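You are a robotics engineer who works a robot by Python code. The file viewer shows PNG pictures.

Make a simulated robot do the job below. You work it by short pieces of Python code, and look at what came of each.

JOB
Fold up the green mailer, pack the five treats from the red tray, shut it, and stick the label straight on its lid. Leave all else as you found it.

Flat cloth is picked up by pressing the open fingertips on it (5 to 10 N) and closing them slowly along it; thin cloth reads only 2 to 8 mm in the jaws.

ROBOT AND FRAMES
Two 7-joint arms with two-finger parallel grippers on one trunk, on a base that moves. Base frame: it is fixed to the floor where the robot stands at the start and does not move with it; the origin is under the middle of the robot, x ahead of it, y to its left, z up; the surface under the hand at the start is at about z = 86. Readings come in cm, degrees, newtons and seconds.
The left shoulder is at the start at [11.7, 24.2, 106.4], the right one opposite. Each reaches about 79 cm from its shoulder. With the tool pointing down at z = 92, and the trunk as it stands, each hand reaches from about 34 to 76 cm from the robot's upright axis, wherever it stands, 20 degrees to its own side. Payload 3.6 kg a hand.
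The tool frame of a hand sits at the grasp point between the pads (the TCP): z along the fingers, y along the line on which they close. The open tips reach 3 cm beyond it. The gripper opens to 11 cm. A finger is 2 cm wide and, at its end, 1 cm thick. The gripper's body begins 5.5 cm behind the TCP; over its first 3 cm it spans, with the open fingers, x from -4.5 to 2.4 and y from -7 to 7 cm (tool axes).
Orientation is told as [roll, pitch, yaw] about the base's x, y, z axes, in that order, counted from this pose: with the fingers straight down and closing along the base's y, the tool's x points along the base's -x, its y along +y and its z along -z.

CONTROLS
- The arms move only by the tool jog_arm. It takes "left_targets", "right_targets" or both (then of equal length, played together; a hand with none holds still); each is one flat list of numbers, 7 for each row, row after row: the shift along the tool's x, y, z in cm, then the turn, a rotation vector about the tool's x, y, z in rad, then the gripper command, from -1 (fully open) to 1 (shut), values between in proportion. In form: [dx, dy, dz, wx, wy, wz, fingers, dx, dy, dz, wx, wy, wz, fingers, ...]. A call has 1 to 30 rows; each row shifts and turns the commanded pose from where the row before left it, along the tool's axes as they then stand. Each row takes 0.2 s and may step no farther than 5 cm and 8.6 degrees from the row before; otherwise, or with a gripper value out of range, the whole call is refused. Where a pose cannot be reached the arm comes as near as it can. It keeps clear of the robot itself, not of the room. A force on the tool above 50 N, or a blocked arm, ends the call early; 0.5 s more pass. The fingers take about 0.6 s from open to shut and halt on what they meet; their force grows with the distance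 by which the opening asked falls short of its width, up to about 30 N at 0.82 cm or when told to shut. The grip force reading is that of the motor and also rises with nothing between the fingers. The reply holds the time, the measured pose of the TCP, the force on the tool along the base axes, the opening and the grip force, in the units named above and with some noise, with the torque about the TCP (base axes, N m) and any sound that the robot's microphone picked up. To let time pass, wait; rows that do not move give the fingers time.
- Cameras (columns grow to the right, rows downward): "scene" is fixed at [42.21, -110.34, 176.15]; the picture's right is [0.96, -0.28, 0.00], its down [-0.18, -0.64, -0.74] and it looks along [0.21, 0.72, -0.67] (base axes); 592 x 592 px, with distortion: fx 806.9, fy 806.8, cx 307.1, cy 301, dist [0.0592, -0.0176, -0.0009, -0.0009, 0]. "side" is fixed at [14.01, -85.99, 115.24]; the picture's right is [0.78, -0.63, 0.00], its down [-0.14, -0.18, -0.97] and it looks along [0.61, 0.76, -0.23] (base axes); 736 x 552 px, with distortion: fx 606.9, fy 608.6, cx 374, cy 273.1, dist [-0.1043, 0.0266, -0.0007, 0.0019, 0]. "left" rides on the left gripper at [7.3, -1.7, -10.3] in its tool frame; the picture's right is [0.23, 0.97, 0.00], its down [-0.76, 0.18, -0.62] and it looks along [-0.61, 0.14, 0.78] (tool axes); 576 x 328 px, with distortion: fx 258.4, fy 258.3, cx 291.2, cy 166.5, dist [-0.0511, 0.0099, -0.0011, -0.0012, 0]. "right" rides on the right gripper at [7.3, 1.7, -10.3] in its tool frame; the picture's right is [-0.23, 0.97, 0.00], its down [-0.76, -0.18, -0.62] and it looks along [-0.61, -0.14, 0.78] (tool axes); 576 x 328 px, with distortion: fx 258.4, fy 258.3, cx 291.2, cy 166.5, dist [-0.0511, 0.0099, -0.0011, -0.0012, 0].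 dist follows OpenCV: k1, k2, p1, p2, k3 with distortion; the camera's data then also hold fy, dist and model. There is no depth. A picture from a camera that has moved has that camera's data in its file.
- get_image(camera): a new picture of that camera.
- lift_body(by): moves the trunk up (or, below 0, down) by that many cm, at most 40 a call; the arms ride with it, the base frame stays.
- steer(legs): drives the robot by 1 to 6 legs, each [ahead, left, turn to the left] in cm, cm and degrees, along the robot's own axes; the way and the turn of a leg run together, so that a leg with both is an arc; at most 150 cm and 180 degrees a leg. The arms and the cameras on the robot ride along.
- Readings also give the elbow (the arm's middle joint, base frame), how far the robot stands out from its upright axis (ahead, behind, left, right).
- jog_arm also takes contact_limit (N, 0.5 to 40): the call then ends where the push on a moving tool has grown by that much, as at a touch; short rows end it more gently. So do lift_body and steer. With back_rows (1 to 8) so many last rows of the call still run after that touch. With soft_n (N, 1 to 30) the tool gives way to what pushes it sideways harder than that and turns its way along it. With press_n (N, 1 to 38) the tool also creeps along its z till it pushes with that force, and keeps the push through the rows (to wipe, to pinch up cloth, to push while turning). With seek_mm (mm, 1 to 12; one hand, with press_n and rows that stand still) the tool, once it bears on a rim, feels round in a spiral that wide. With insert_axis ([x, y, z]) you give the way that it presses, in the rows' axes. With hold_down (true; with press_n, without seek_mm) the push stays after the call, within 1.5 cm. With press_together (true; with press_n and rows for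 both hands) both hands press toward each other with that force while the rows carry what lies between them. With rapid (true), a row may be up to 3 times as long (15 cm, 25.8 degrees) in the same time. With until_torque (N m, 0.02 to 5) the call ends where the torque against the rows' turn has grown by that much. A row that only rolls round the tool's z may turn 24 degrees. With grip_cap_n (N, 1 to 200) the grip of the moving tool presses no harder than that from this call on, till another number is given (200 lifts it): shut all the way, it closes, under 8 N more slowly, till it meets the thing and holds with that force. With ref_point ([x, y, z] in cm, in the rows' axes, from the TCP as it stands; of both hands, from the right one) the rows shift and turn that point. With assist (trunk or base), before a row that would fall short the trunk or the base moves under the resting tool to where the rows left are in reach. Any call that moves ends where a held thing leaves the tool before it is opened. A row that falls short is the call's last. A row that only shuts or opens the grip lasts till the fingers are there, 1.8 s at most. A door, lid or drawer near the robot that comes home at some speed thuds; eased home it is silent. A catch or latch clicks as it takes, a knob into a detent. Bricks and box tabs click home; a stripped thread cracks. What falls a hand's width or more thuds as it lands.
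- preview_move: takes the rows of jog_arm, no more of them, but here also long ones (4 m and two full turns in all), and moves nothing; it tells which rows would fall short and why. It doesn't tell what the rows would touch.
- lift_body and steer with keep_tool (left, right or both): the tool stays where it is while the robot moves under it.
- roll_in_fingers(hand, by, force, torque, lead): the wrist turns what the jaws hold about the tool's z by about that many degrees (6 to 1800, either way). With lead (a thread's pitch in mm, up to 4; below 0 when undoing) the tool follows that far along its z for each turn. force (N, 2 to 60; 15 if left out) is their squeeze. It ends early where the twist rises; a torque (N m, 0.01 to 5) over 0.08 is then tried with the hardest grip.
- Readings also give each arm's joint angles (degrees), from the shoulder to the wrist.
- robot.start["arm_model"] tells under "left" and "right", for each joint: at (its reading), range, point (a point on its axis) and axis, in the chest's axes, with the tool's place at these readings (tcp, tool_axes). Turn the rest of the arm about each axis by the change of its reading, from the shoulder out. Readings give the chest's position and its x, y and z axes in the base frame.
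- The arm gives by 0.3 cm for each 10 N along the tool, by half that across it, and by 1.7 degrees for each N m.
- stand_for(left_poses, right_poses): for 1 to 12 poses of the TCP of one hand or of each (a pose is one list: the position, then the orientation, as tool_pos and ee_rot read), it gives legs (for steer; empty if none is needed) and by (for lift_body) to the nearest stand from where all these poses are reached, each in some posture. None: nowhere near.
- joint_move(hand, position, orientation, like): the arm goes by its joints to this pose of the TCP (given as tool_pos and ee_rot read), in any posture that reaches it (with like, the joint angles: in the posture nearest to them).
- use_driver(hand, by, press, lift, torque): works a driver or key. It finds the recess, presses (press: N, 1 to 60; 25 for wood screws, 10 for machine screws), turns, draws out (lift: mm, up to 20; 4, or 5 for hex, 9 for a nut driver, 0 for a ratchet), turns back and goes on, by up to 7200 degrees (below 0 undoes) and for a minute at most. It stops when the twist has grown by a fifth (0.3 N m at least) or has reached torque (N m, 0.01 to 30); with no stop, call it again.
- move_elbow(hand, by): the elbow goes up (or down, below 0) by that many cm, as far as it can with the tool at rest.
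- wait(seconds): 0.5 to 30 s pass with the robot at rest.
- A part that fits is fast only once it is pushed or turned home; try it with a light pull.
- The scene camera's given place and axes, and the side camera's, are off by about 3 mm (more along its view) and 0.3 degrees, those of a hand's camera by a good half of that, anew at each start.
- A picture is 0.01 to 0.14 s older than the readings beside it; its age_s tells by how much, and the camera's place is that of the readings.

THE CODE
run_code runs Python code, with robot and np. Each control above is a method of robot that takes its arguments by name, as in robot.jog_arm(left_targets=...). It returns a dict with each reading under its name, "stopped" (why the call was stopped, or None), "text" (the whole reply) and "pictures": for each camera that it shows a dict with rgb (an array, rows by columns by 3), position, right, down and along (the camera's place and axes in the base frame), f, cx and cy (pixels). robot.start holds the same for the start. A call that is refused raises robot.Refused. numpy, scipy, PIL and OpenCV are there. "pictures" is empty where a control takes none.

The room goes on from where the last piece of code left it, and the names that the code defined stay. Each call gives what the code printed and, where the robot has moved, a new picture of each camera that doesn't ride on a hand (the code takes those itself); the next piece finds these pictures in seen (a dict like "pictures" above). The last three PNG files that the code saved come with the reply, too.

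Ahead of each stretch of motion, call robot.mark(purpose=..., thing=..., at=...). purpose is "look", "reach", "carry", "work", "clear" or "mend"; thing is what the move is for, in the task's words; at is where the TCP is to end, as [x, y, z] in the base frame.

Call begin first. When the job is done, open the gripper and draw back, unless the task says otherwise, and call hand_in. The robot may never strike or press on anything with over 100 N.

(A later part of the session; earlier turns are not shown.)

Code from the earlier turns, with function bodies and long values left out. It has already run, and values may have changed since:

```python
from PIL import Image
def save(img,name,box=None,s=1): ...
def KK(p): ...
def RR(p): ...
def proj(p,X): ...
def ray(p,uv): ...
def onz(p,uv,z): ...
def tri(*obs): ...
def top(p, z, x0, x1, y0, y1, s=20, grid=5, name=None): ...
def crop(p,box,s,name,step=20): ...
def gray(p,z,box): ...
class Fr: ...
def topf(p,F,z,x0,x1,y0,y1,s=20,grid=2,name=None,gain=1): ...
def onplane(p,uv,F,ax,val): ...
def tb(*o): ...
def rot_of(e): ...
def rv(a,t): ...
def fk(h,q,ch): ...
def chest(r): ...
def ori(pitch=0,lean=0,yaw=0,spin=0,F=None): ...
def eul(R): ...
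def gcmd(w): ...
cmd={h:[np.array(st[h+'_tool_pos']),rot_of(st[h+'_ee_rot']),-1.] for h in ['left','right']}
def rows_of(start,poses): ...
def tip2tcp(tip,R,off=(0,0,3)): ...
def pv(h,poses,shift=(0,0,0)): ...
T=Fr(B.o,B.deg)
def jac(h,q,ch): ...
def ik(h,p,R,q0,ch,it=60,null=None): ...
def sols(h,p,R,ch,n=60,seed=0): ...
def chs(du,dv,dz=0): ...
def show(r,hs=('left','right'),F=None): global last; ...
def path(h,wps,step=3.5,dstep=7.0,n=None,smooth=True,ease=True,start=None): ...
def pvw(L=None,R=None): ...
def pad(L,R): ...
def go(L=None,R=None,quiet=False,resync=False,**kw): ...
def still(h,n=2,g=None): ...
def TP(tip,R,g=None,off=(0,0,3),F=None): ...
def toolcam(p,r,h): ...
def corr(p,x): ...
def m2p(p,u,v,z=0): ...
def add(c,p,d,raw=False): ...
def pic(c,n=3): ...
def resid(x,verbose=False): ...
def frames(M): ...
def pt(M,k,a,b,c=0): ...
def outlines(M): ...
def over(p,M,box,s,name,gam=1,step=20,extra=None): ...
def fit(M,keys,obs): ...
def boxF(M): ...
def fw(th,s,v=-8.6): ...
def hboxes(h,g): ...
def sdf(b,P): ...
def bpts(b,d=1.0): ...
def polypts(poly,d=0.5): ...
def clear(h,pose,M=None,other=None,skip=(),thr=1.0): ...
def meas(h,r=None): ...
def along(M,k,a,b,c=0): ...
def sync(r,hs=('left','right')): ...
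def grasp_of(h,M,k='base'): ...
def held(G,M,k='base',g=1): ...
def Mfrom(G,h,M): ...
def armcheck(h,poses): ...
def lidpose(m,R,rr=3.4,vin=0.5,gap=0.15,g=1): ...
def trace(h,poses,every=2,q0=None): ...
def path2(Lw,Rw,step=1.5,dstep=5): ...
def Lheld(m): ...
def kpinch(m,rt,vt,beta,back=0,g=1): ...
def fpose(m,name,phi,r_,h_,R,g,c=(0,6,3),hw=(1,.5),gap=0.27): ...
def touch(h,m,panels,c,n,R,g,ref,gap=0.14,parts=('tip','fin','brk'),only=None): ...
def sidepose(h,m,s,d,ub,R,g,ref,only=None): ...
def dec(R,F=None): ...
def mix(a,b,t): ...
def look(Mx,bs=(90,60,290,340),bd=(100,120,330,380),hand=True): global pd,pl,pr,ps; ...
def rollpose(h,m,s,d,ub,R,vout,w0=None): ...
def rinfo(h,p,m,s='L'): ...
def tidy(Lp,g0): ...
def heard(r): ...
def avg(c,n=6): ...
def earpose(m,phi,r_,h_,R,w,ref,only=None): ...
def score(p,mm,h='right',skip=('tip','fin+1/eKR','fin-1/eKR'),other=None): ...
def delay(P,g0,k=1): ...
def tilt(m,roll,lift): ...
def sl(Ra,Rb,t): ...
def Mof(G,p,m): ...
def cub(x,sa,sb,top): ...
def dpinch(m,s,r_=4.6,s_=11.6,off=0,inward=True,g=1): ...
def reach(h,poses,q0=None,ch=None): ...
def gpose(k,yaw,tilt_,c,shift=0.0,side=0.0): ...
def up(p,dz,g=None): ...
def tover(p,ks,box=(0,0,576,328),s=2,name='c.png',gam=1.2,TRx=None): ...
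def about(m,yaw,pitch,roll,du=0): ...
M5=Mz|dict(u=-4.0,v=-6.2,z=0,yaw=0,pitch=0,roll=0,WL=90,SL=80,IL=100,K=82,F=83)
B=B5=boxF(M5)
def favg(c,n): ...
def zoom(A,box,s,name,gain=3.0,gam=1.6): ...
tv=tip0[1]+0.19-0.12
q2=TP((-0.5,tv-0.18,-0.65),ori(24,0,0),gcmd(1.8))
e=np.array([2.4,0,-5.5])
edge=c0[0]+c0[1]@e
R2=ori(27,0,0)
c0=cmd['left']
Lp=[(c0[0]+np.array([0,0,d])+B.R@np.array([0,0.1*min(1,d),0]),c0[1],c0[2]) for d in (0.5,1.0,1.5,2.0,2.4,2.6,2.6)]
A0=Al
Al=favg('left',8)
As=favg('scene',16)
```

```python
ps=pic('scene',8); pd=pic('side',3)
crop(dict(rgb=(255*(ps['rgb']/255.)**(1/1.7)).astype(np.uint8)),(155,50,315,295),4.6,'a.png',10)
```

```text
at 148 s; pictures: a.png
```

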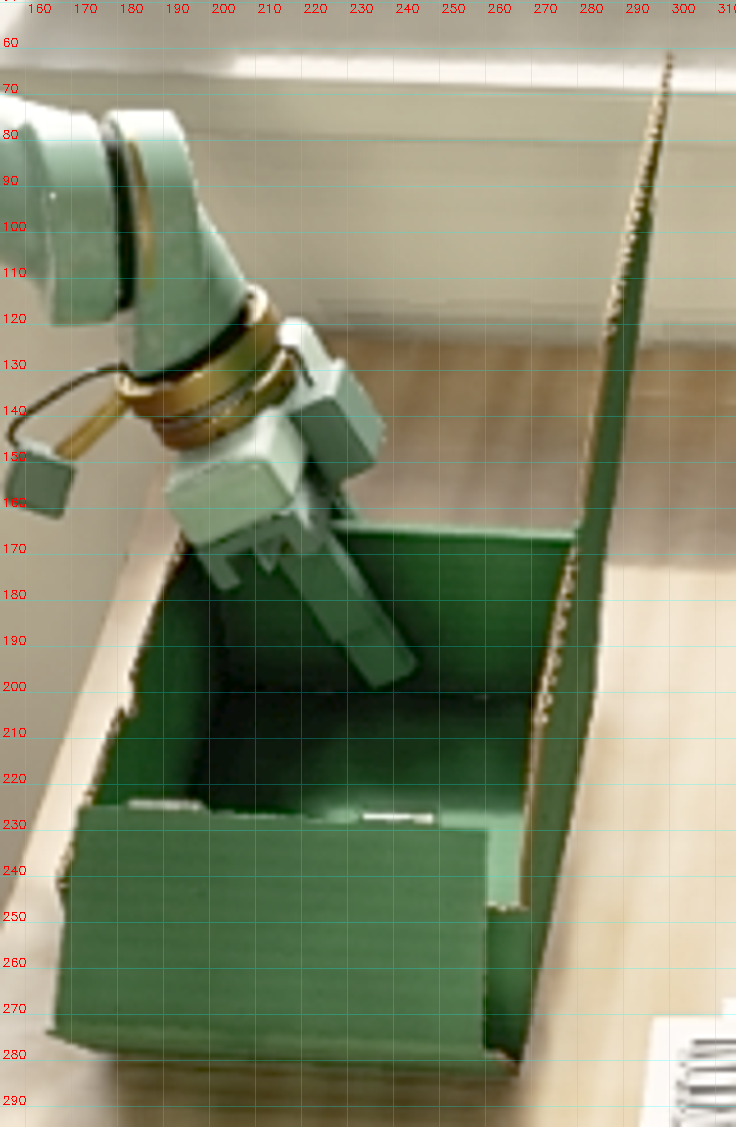

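```python
obs=[(ps,'base',7.85,-12.25,(267,283)),(ps,'base',7.85,12.25,(284,202)),(ps,'K',7.9,-12.05,(269.5,246.5)),(ps,'F',7.8,12.05,(167.5,241.5)),(ps,'F',7.8,1.05,(181,203)),
(ps,'IR',7.45,-7.3,(171.7,224.7)),(ps,'IR',7.45,7.3,(260.5,230)),(ps,'WR',7.95,-7.85,(165,273.5)),(ps,'WR',7.95,7.85,(262,278.5)),(ps,'tuck',6.9,10.2,(300.3,61.5)),(ps,'dL',7.1,-12.2,(296,96)),(ps,'WL',7.95,-7.85,(281,165.5)),(ps,'base',-7.85,-12.25,(177.5,278.3))]
M6=fit(M5|dict(SL=80,IL=100),['u','v','yaw','K','F','WR','SR'],obs); B=boxF(M6)
p,R,_=meas('left'); print('L tip',B.l(p+3*R[:,2]),dec(R))
def rollpose2(m,s,d,ub,R,gap=0.1):
    sg=1 if s=='L' else -1; oW,QW=frames(m)['W'+s]; Q=frames(m)['base'][1]; ys=np.sign(R[:,1]@Q[:,1])*sg; n=-QW[:,2]; w=5
    for it in range(8):
        p=rollpose('x',m,s,d,ub,R,0,w0=w)
        dist=min((p[0]+R@np.array([x,ys*w/2,3])-oW)@n for x in(-1,1)); w=max(0,w+(0.125+gap-dist)/abs(R[:,1]@n))
    return rollpose('x',m,s,d,ub,R,0,w0=w)
planR=[]
for WR,psi,ln,pit,d,ub,gap in [(48,94,42,8,5,0.3,.3),(56,108,38,10,5,0.4,.15),(67,115,31,13,5.1,0.5,.1),(79,119,22,16,5.2,0.6,.1),(89,124,14,18,5.3,0.8,.1),(90,136,10,20,5.5,1.0,.12),(90,148,7,22,5.7,1.3,.12),(90,159,4,23,5.8,1.6,.12),(90,169,2,24,5.9,1.8,.1),(90,177,0,24,6.0,2.0,.05)]:
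    m=M6|dict(WR=WR,SR=psi/2,IR=psi/2); p=rollpose2(m,'R',d,ub,ori(pit,ln,0,-180),gap); planR.append((m,p))
    print(WR,psi,rinfo('right',p,m)[:2],clear('right',p,m,meas('left'),thr=1.3,skip=('tip','fin')),round(np.linalg.norm(T.l(p[0]-19*p[1][:,2])-[-33.2,-54.4,20.4]),1))
p1=planR[0][1]; pre=(p1[0]-4.0*p1[1][:,2]+B.R@np.array([0,-0.3,0.5]),p1[1],gcmd((1-p1[2])*5.5+0.6))
Rw=[TP((-1.8,-56,9),ori(1,5,0,-169,F=T),cmd['right'][2],F=T),TP((-2.5,-38,12),ori(4,25,0,-176,F=T),pre[2],F=T),pre]
Rp=path('right',Rw,step=4,dstep=7); print(len(Rp),pvw(None,Rp+[p for m,p in planR])[:300]); print(armcheck('right',Rp+[p for m,p in planR]))
for b in Rp: print(T.l(b[0]+3*b[1][:,2]).round(1),clear('right',b,M6,None,thr=1.5))
```

```text
{'u': -4.08, 'v': -7.05, 'yaw': -0.98, 'K': 83.02, 'F': 85.35, 'WR': 46.12, 'SR': 41.42} res [-0.1  0.5 -1.1 -0.8  1.6  0.4 -0.   0.1  0.   0.4 -0.1  0.2  0.3 -0.4  0.2 -0.2 -0.7  0.2 -0.6 -1.8  1.2 -4.3  0.9  0.4 -1.2  0.1]
L tip [-0.26 12.45  1.65] ('x', array([-0.89, -0.01, -0.46]), 'y', array([-0.01,  1.  ,  0.  ]), 'z', array([ 0.46,  0.01, -0.89]))
48 94 ('w 5.65', [array([  0.3 , -13.97,   9.82]), array([  0.3 , -18.17,   6.04])]) {} 31.0
56 108 ('w 5.72', [array([  0.4 , -11.73,   9.02]), array([  0.4 , -16.24,   5.5 ])]) {} 32.5
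67 115 ('w 5.66', [array([ 0.5 , -9.85,  8.15]), array([  0.5 , -14.71,   5.23])]) {} 34.5
79 119 ('w 5.70', [array([ 0.6 , -8.19,  7.09]), array([  0.6 , -13.48,   4.96])]) {} 37.4
89 124 ('w 5.65', [array([ 0.8 , -7.14,  5.8 ]), array([  0.8 , -12.62,   4.43])]) {} 40.1
90 136 ('w 5.09', [array([ 1.  , -7.54,  4.59]), array([  1.  , -12.55,   3.7 ])]) {} 40.8
90 148 ('w 4.27', [array([ 1.3 , -8.3 ,  3.57]), array([  1.3 , -12.54,   3.05])]) {} 41.1
90 159 ('w 3.28', [array([ 1.6 , -9.25,  2.85]), array([  1.6 , -12.52,   2.62])]) {'brk+1/WR': 1.1, 'brk+1/SR': 1.0, 'house/SR': 1.2} 41.5
90 169 ('w 2.26', [array([  1.8 , -10.23,   2.36]), array([  1.8 , -12.49,   2.29])]) {'brk+1/WR': 0.6, 'body/WR': 1.0, 'house/WR': 0.9, 'brk-1/SR': 1.2, 'brk+1/SR': 0.6, 'body/SR': 0.9, 'house/SR': 0.8, 'brk-1/IR': 1.1, 'body/IR': 1.0, 'house/IR': 0.8} 41.6
90 177 ('w 1.35', [array([  2.  , -11.08,   2.08]), array([  2.  , -12.42,   2.08])]) {'brk+1/eFR': 1.2, 'body/eFR': 1.2, 'house/eFR': 1.1, 'brk+1/WR': 0.3, 'body/WR': 0.8, 'house/WR': 0.7, 'brk-1/SR': 0.5, 'brk+1/SR': 0.3, 'body/SR': 0.7, 'house/SR': 0.6, 'brk-1/IR': 0.5, 'brk+1/IR': 1.0, 'body/IR': 0.8, 'house/IR': 0.7} 42.0
11 every row is in reach
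right elbow [-19. -83.  22.]..[ -5. -44.  36.] clear (15.7, 'table') ikerr 0.000 q [ 138.    2. -121.  103.  117.  -79.  -42.]
[ -1.7 -59.8   6.2] {}
[ -1.8 -56.9   8.6] {}
[ -1.8 -53.6   9.7] {}
[ -1.9 -49.9  10.6] {}
[ -1.9 -46.   11.3] {}
[ -2.1 -42.   11.7] {}
[ -2.5 -38.2  12. ] {}
[ -3.  -34.5  12. ] {}
[ -3.7 -30.7  11.9] {}
[ -4.3 -27.7  11.7] {}
[ -4.7 -26.1  11.5] {}
at 148 s; pictures: scene, side
```

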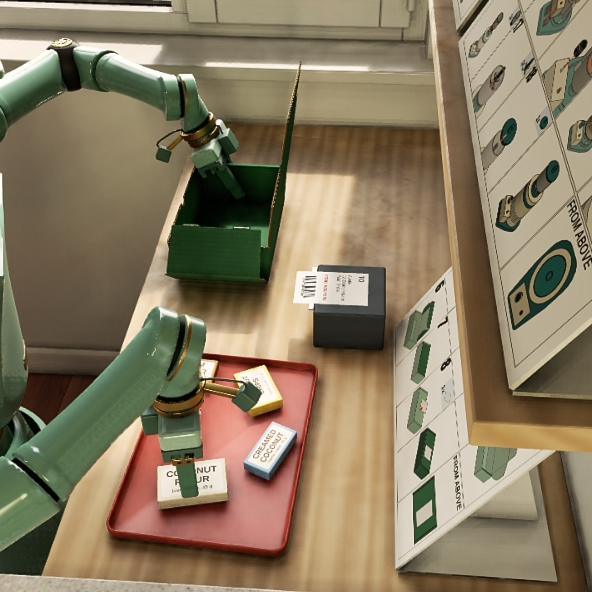

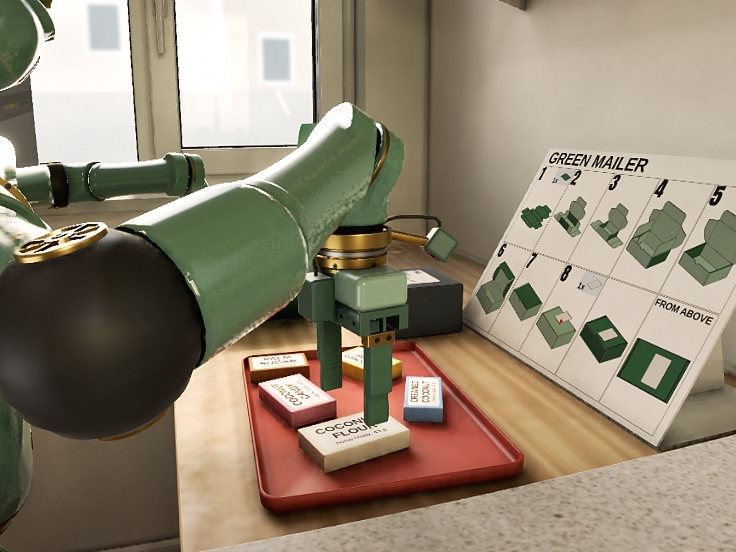

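```python
M6=M6|dict(v=-6.58); B=boxF(M6)
planR=[]
for WR,psi,ln,pit,d,ub,gap in [(48,94,42,8,5,0.3,.3),(56,108,38,10,5,0.4,.15),(67,115,31,13,5.1,0.5,.1),(79,119,22,16,5.2,0.6,.1),(89,124,14,18,5.3,0.8,.12),(90,136,10,20,5.5,1.0,.15),(90,148,7,22,5.7,1.3,.15),(90,159,4,23,5.7,1.6,.15),(90,169,2,24,5.7,1.8,.1),(90,177,0,24,5.8,2.0,.05)]:
    m=M6|dict(WR=WR,SR=psi/2,IR=psi/2); p=rollpose2(m,'R',d,ub,ori(pit,ln,0,-180),gap); planR.append((m,p))
p1=planR[0][1]; pre=(p1[0]-1.6*p1[1][:,2]+B.R@np.array([0,-0.2,0.1]),p1[1],gcmd((1-p1[2])*5.5+0.6))
Rw=[TP((-1.8,-56,9),ori(1,5,0,-169,F=T),cmd['right'][2],F=T),TP((-2.5,-37,13),ori(4,27,0,-176,F=T),pre[2],F=T),(pre[0]-3*pre[1][:,2],pre[1],pre[2]),pre]
Rp=tidy(path('right',Rw,step=4,dstep=7),cmd['right'][2]); Rp[-1]=pre
l0=cmd['left']; lq=(l0[0]+B.R@np.array([0,0.13,0]),l0[1],gcmd(0.62))
robot.mark(purpose='mend',thing='right side wall of the green mailer',at=list(map(float,pre[0])))
r=go([lq],Rp)
look(M6,bs=(140,50,340,330),bd=(170,100,400,380))
```

```text
t 152.0 stopped: None
  left tcp [-1.6  12.05  4.4 ] tip [-0.23 12.07  1.73] err [ 0.04 -0.16  0.02] 0.3deg F [-0.8   0.12 -0.2 ] M [-0.04 -0.04  0.04] open 0.92 11.2 elb [-39.  20.  19.] q [102.  55. -83. 112.  98. -86.  63.]
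  right tcp [ -0.46 -19.26  11.46] tip [ -0.06 -17.27   9.25] err [-0.12  0.06  0.04] 0.6deg F [ 0.39 -0.17 -0.6 ] M [ 0.06 -0.01  0.02] open 6.21 0.0 elb [ -6. -67.  29.] q [ 130.   48. -106.  130.   96.  -50.  -53.]
  | left joints allow a turn about the tool's z of: [230.0, -110.0]
  | right joints allow a turn about the tool's z of: [220.0, -120.0]
  | stops so far: 1
at 152 s; pictures: scene, side, a.png, c.png
```

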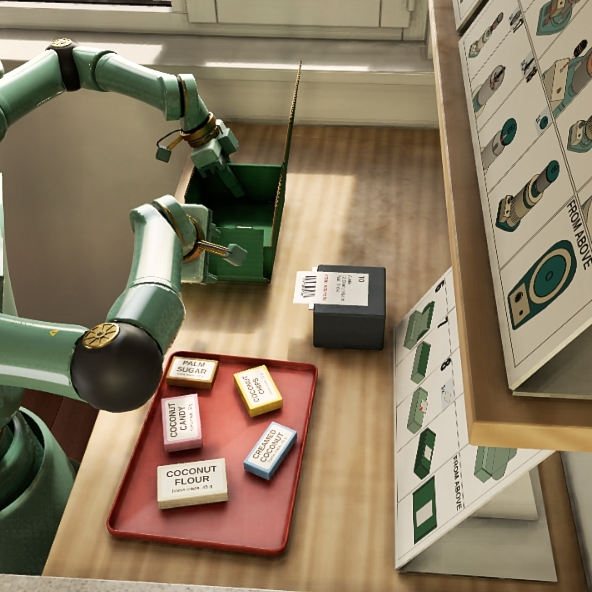

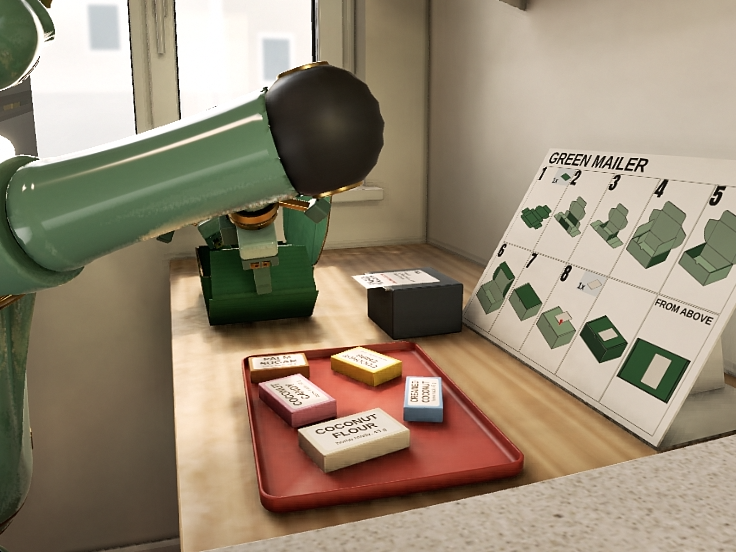

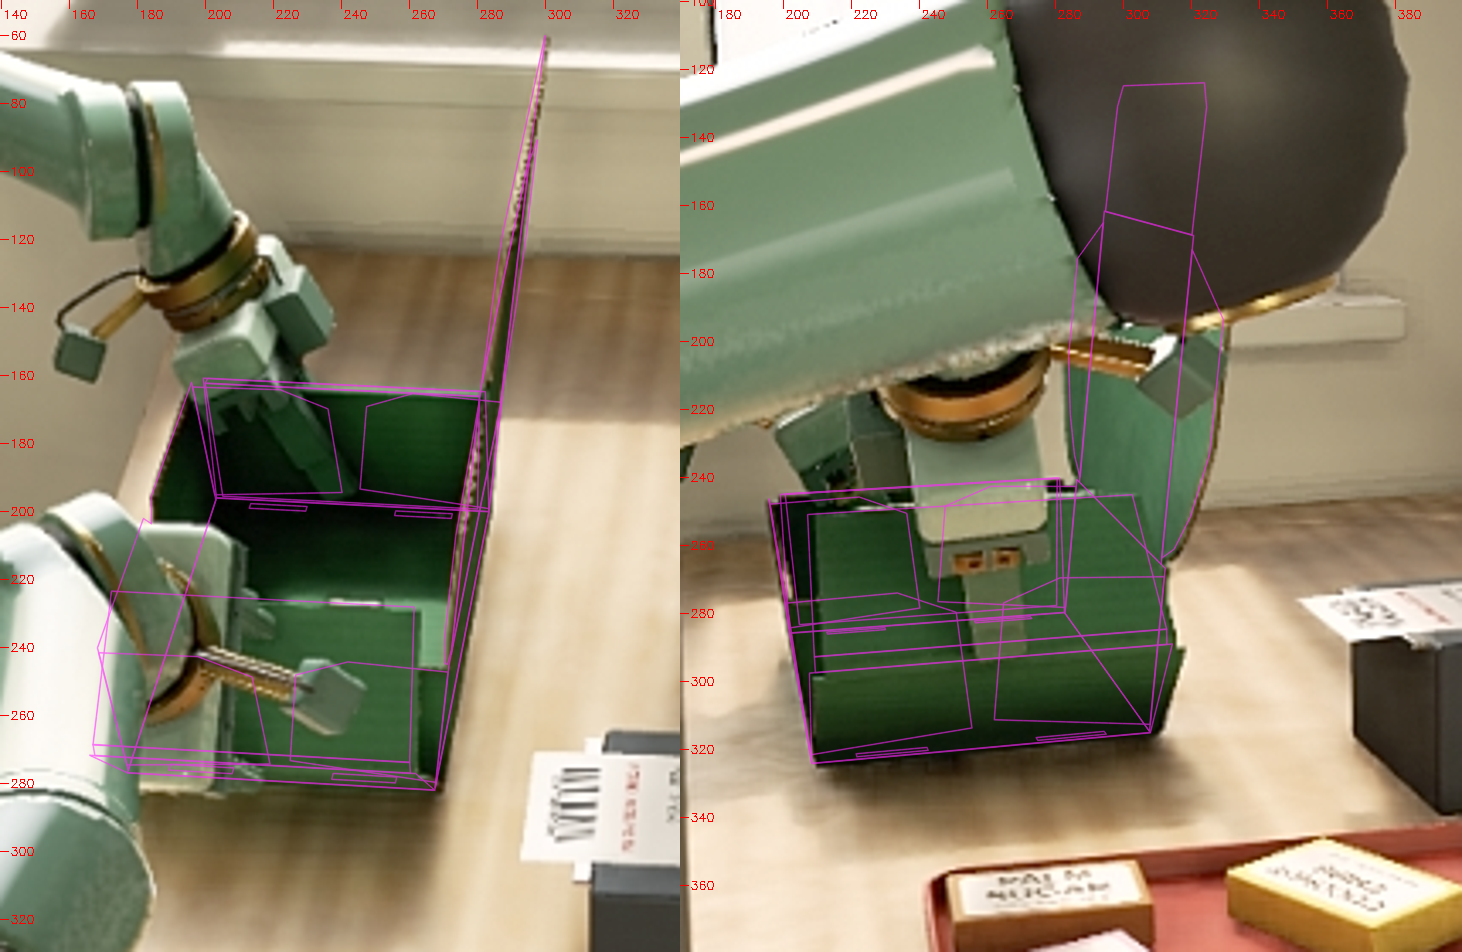

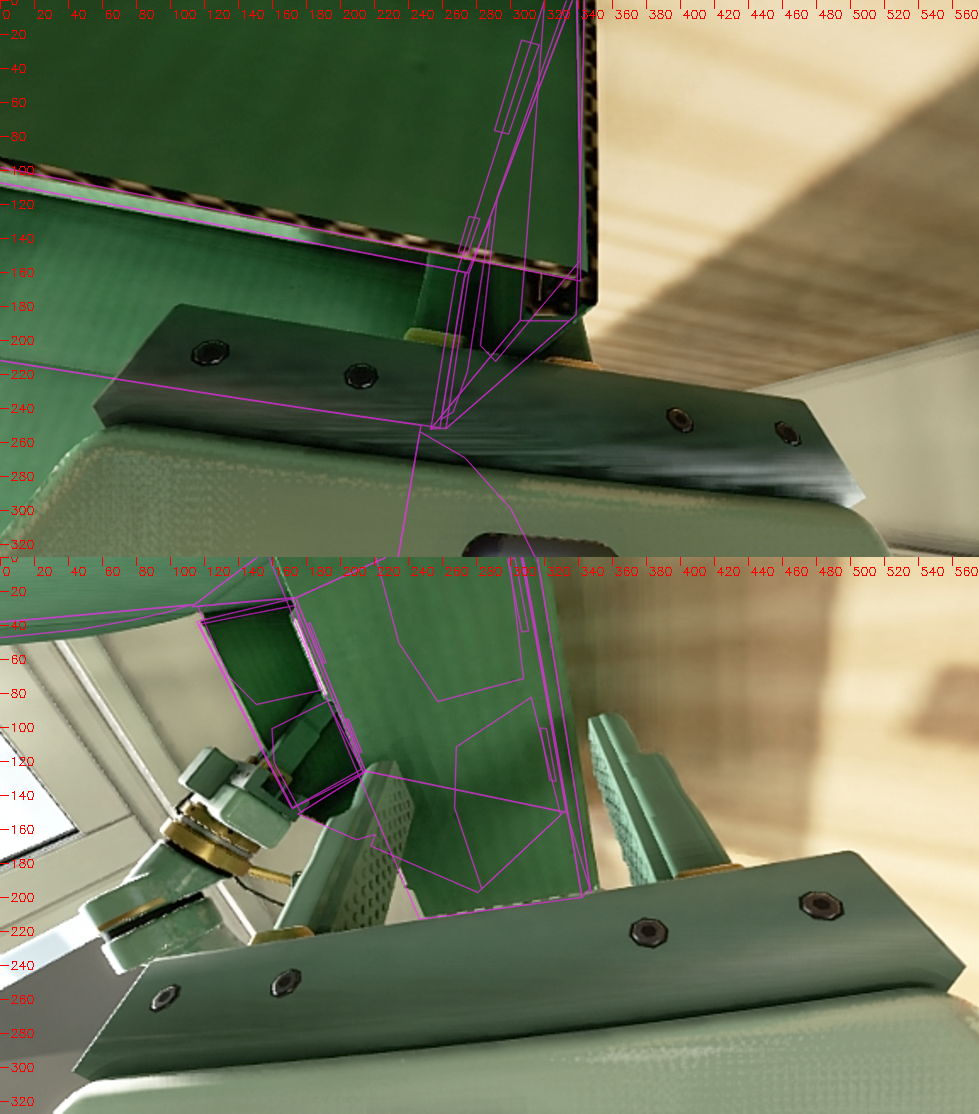

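```python
M6=M6|dict(u=-3.9,v=-6.66,yaw=-0.6); B=boxF(M6)
planR=[]
for WR,psi,ln,pit,d,ub,gap in [(47,96,42,8,5,0.3,.45),(55,108,38,10,5,0.4,.3),(63,113,33,12,5.1,0.5,.2),(72,117,27,14,5.1,0.5,.15),(81,120,21,16,5.2,0.6,.12),(89,125,14,18,5.3,0.8,.12),(90,136,10,20,5.5,1.0,.15),(90,147,7,22,5.7,1.3,.15),(90,157,4,23,5.7,1.6,.15),(90,167,2,24,5.7,1.8,.1),(90,177,0,24,5.8,2.0,.05)]:
    m=M6|dict(WR=WR,SR=psi/2,IR=psi/2); p=rollpose2(m,'R',d,ub,ori(pit,ln,0,-180),gap); planR.append((m,p))
P=[p for m,p in planR]; Re=ori(24,0,0,-180); gr=gcmd(1.1)
P+=[TP((2.0,-11.85,z),Re,gr) for z in (1.9,1.4,0.9,0.4)]
Rp=delay(P,cmd['right'][2]); Rp=[(a,b,gr if i>=len(planR) else g) for i,(a,b,g) in enumerate(Rp)]; print([round((1-g)*5.5,2) for _,_,g in Rp])
robot.mark(purpose='work',thing='right inner panel of the green mailer',at=list(map(float,Rp[-1][0])))
r=go(None,Rp); show(r,('left',))
look(planR[-1][0],bs=(140,50,340,330),bd=(170,100,400,380))
```

```text
[6.25, 5.86, 5.86, 5.86, 5.86, 5.86, 5.86, 5.12, 4.38, 3.47, 2.43, 1.1, 1.1, 1.1, 1.1]
t 154.2 stopped: stopped in row 9 (right hand): the force on the tool passed its limit at 53 N (the readings are from after the stop); the commanded pose is now the measured one
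  right tcp [ -0.21 -10.4    9.19] tip [ 0.86 -9.73  6.47] err [-0.99  1.45  6.05] 14.0deg F [0.73 0.6  3.9 ] M [ 0.01  0.12 -0.01] open 5.6 2.6 elb [ -7. -48.  36.] q [ 138.   11. -113.  107.  112.  -74.  -41.]
  | right joints allow a turn about the tool's z of: [250.0, -140.0]
  | stops so far: 2, the hardest at 53 N
  | stopped in row 9 (right hand): the force on the tool passed its limit at 53 N (the readings are from after the stop); the commanded pose is now the measured one
t 154.2 stopped: stopped in row 9 (right hand): the force on the tool passed its limit at 53 N (the readings are from after the stop); the commanded pose is now the measured one
  left tcp [-1.48 12.32  4.39] tip [-0.12 12.34  1.72] err [0.26 0.02 0.01] 0.2deg F [2.24 1.71 3.7 ] M [0.07 0.2  0.07] open 0.93 11.1 elb [-39.  20.  19.] q [102.  55. -83. 111.  98. -86.  63.]
  | right joints allow a turn about the tool's z of: [250.0, -140.0]
  | stops so far: 2, the hardest at 53 N
  | stopped in row 9 (right hand): the force on the tool passed its limit at 53 N (the readings are from after the stop); the commanded pose is now the measured one
at 155 s; hardest force stop 53 N; pictures: scene, side, a.png, c.png
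```

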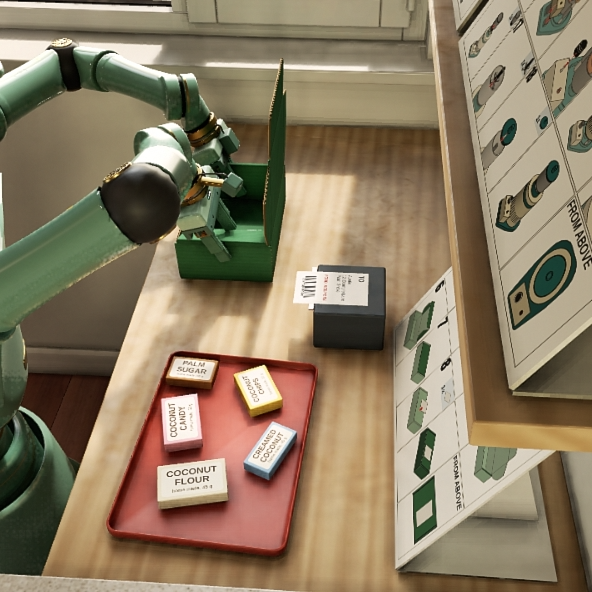

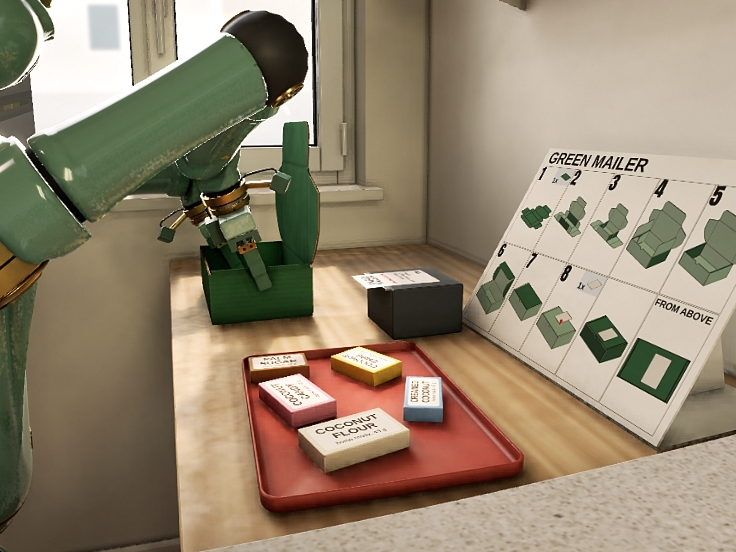

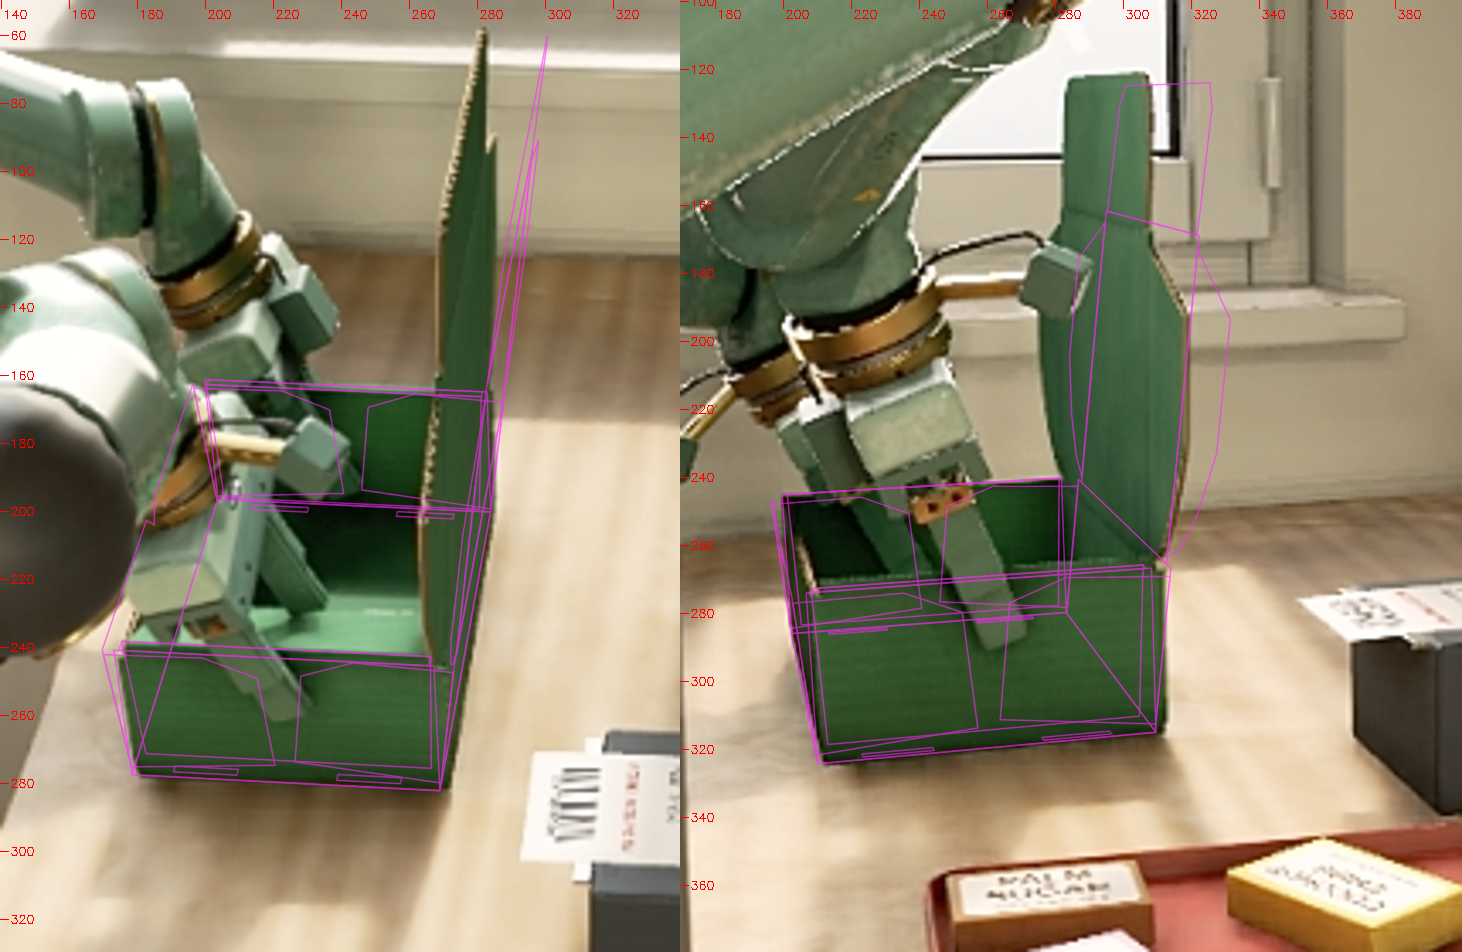

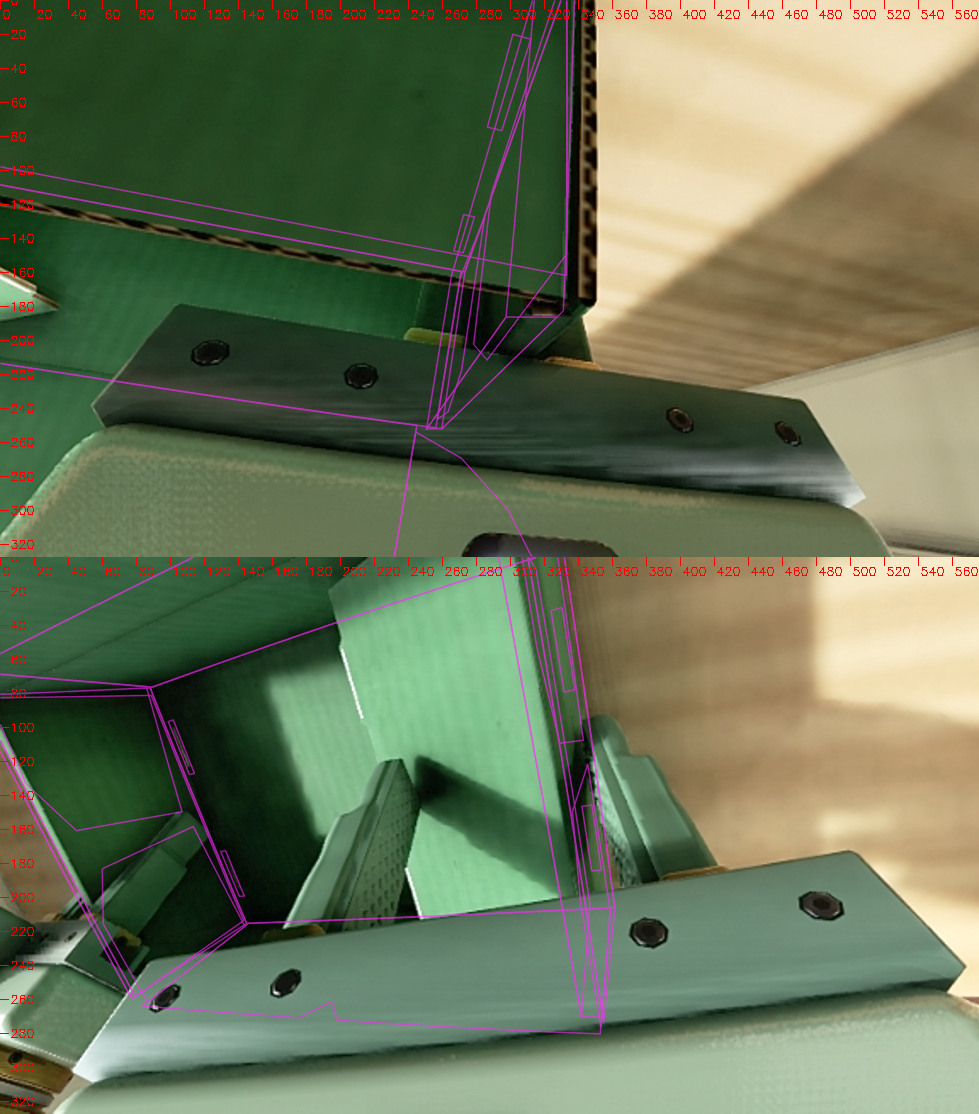

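```python
cmd['right'][2]=gcmd(5.6)
M6=M6|dict(u=-3.65,v=-6.5,yaw=-0.6,F=90.5,K=90.5); B=boxF(M6)
p,R,_=meas('right'); print(dec(R),[B.l(p+R@np.array([0,k*2.8,3])).round(2) for k in(-1,1)])
m=M6|dict(WR=90,SR=66,IR=66); q=rollpose('right',m,'R',5.9,1.0,ori(20,11,0,-180),0,w0=5.6); print(rinfo('right',q,m)[:2])
Rp=path('right',[q],step=0.5,dstep=3)
r=go(None,Rp,contact_limit=7); show(r,('left',))
look(m,bs=(140,50,340,330),bd=(170,100,400,380))
```

```text
('x', array([ 0.93, -0.08,  0.35]), 'y', array([ 0.01, -0.97, -0.24]), 'z', array([ 0.36,  0.22, -0.91])) [array([ 0.59, -7.17,  7.13]), array([  0.63, -12.61,   5.81])]
('w 5.60', [array([ 1.  , -6.99,  4.64]), array([  1.  , -12.49,   3.58])])
t 156.9 stopped: None
  right tcp [ -0.05 -10.23   6.71] tip [ 0.95 -9.78  3.92] err [-0.03  0.06 -0.17] 1.9deg F [-1.31 -1.35 -1.8 ] M [0.03 0.04 0.01] open 5.42 1.4 elb [ -6. -46.  35.] q [ 135.    8. -114.  103.  114.  -76.  -43.]
  | right joints allow a turn about the tool's z of: [250.0, -140.0]
  | stops so far: 2, the hardest at 53 N
t 156.9 stopped: None
  left tcp [-1.75 12.14  4.39] tip [-0.39 12.15  1.72] err [0.23 0.   0.01] 0.1deg F [0.1  1.43 3.  ] M [-0.01 -0.01  0.14] open 0.92 11.0 elb [-39.  20.  19.] q [102.  55. -83. 111.  98. -86.  63.]
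  | right joints allow a turn about the tool's z of: [250.0, -140.0]
  | stops so far: 2, the hardest at 53 N
at 157 s; pictures: scene, side, a.png, c.png
```

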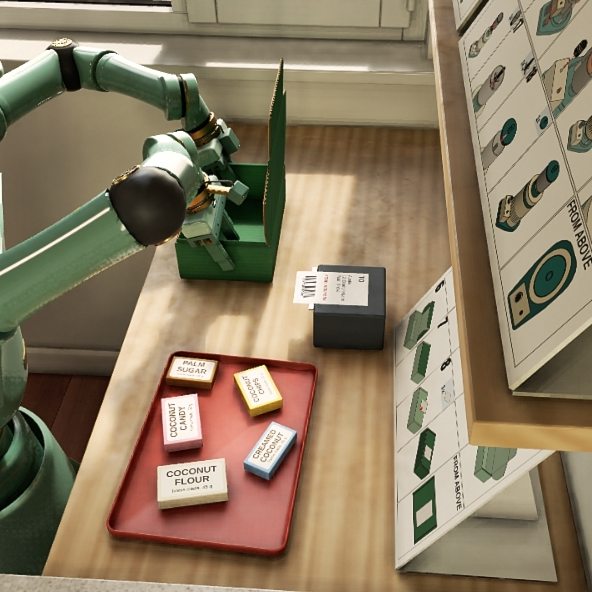

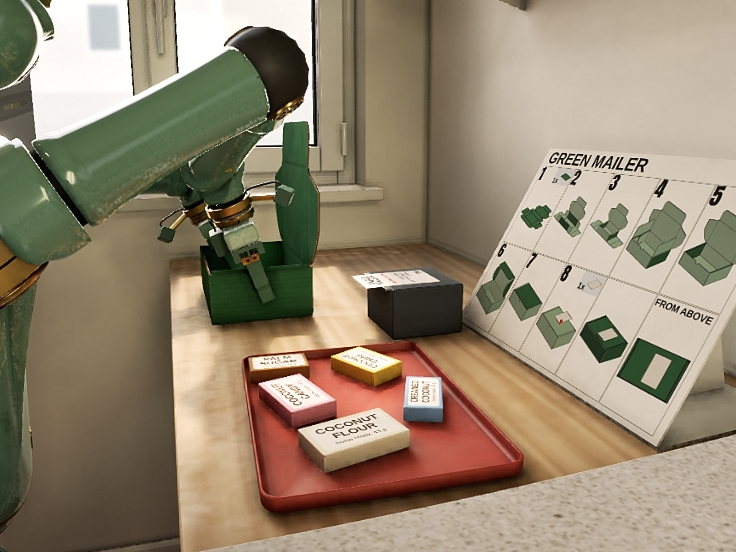

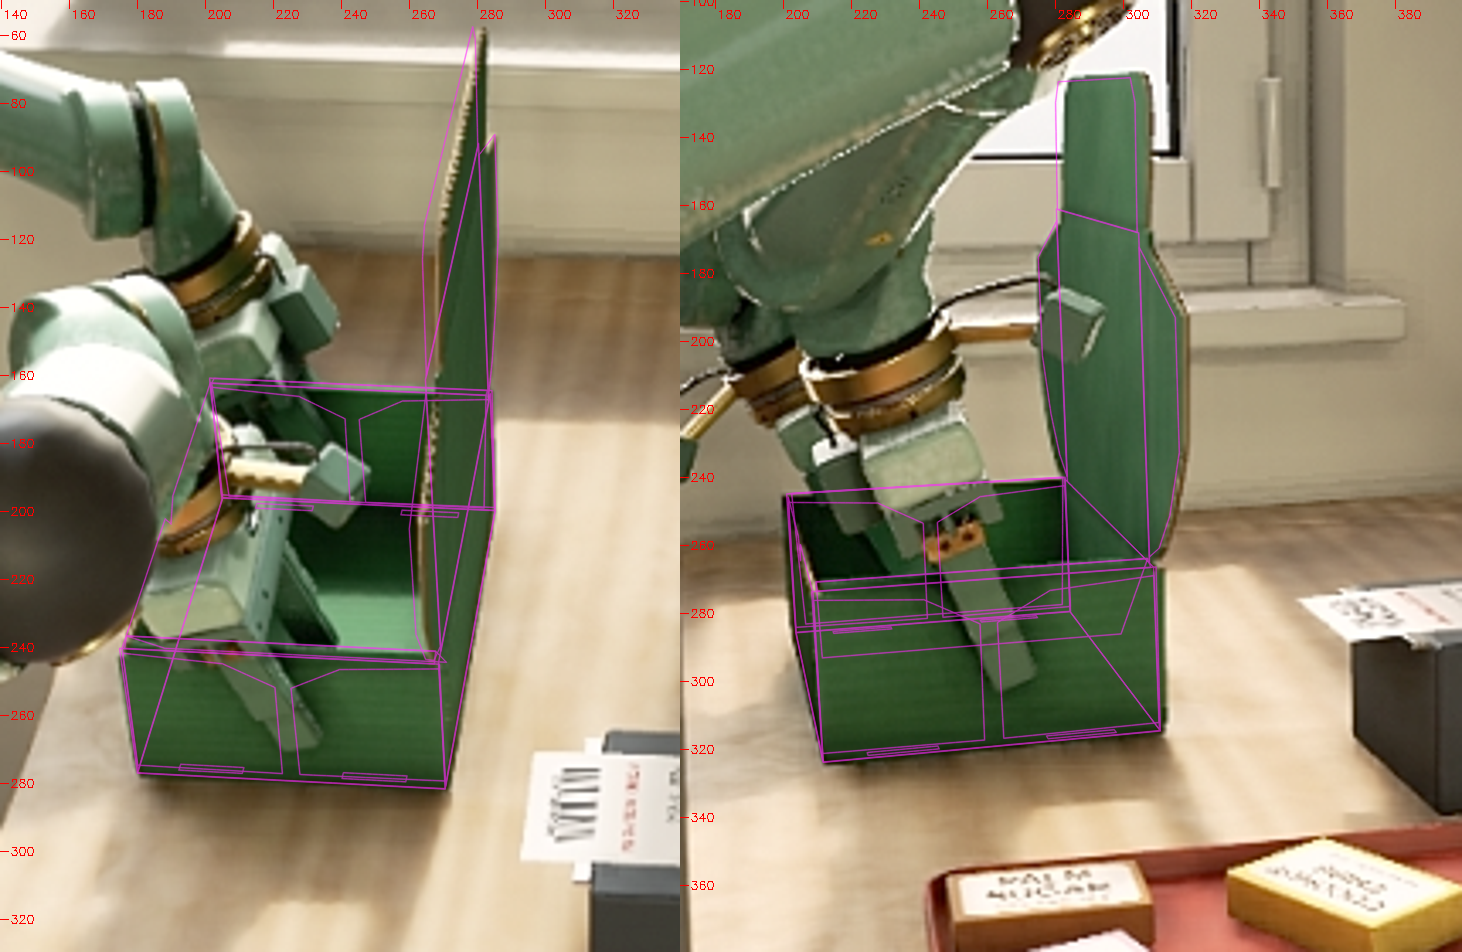

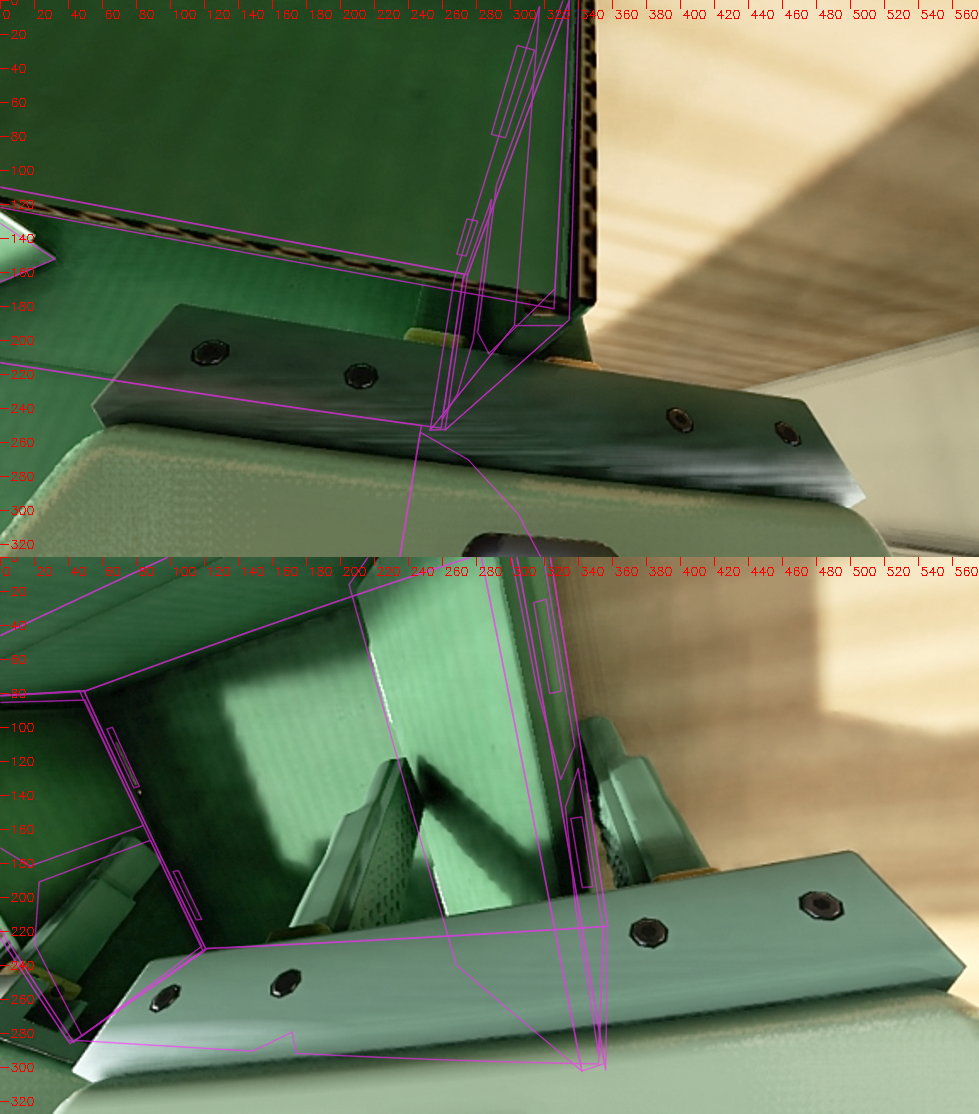

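```python
M6=M6|dict(v=-6.55); B=boxF(M6)
P=[]
for psi,ln,pit,d,ub,gap in [(141,9,21,5.8,1.2,.15),(150,6,22,5.8,1.4,.15),(159,4,23,5.8,1.6,.15),(168,2,24,5.8,1.8,.1),(177,0,24,5.8,2.0,.05)]:
    m=M6|dict(WR=90,SR=psi/2,IR=psi/2); P.append(rollpose2(m,'R',d,ub,ori(pit,ln,0,-180),gap))
Re=ori(24,0,0,-180); P+=[TP((2.0,-11.88,z),Re,gr) for z in (2.1,1.9,1.4,0.9,0.5)]
Rp=delay(P,cmd['right'][2]); Rp=[(a,b,gr if i>=5 else g) for i,(a,b,g) in enumerate(Rp)]; print([round((1-g)*5.5,2) for _,_,g in Rp])
robot.mark(purpose='work',thing='right tabs of the green mailer',at=list(map(float,Rp[-1][0])))
r=go(None,Rp); show(r,('left',))
look(m,bs=(140,50,340,330),bd=(170,100,400,380))
```

```text
[5.6, 4.95, 4.17, 3.31, 2.35, 1.1, 1.1, 1.1, 1.1, 1.1]
t 159.3 stopped: None
  right tcp [  0.63 -11.77   4.  ] tip [  1.74 -11.8    1.21] err [-0.15  0.11  0.76] 2.4deg F [ 0.05  1.84 24.6 ] M [0.13 1.41 0.01] open 1.18 2.2 elb [ -7. -44.  34.] q [ 134.    3. -119.  100.  118.  -82.  -44.]
  | right joints allow a turn about the tool's z of: [240.0, -140.0]
  | stops so far: 2, the hardest at 53 N
t 159.3 stopped: None
  left tcp [-1.75 12.24  4.17] tip [-0.39 12.25  1.5 ] err [ 0.24  0.06 -0.21] 0.1deg F [2.28 1.61 3.6 ] M [0.03 0.08 0.15] open 0.92 10.2 elb [-39.  20.  19.] q [102.  55. -83. 111.  98. -86.  63.]
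  | right joints allow a turn about the tool's z of: [240.0, -140.0]
  | stops so far: 2, the hardest at 53 N
at 159 s; pictures: scene, side, a.png, c.png
```

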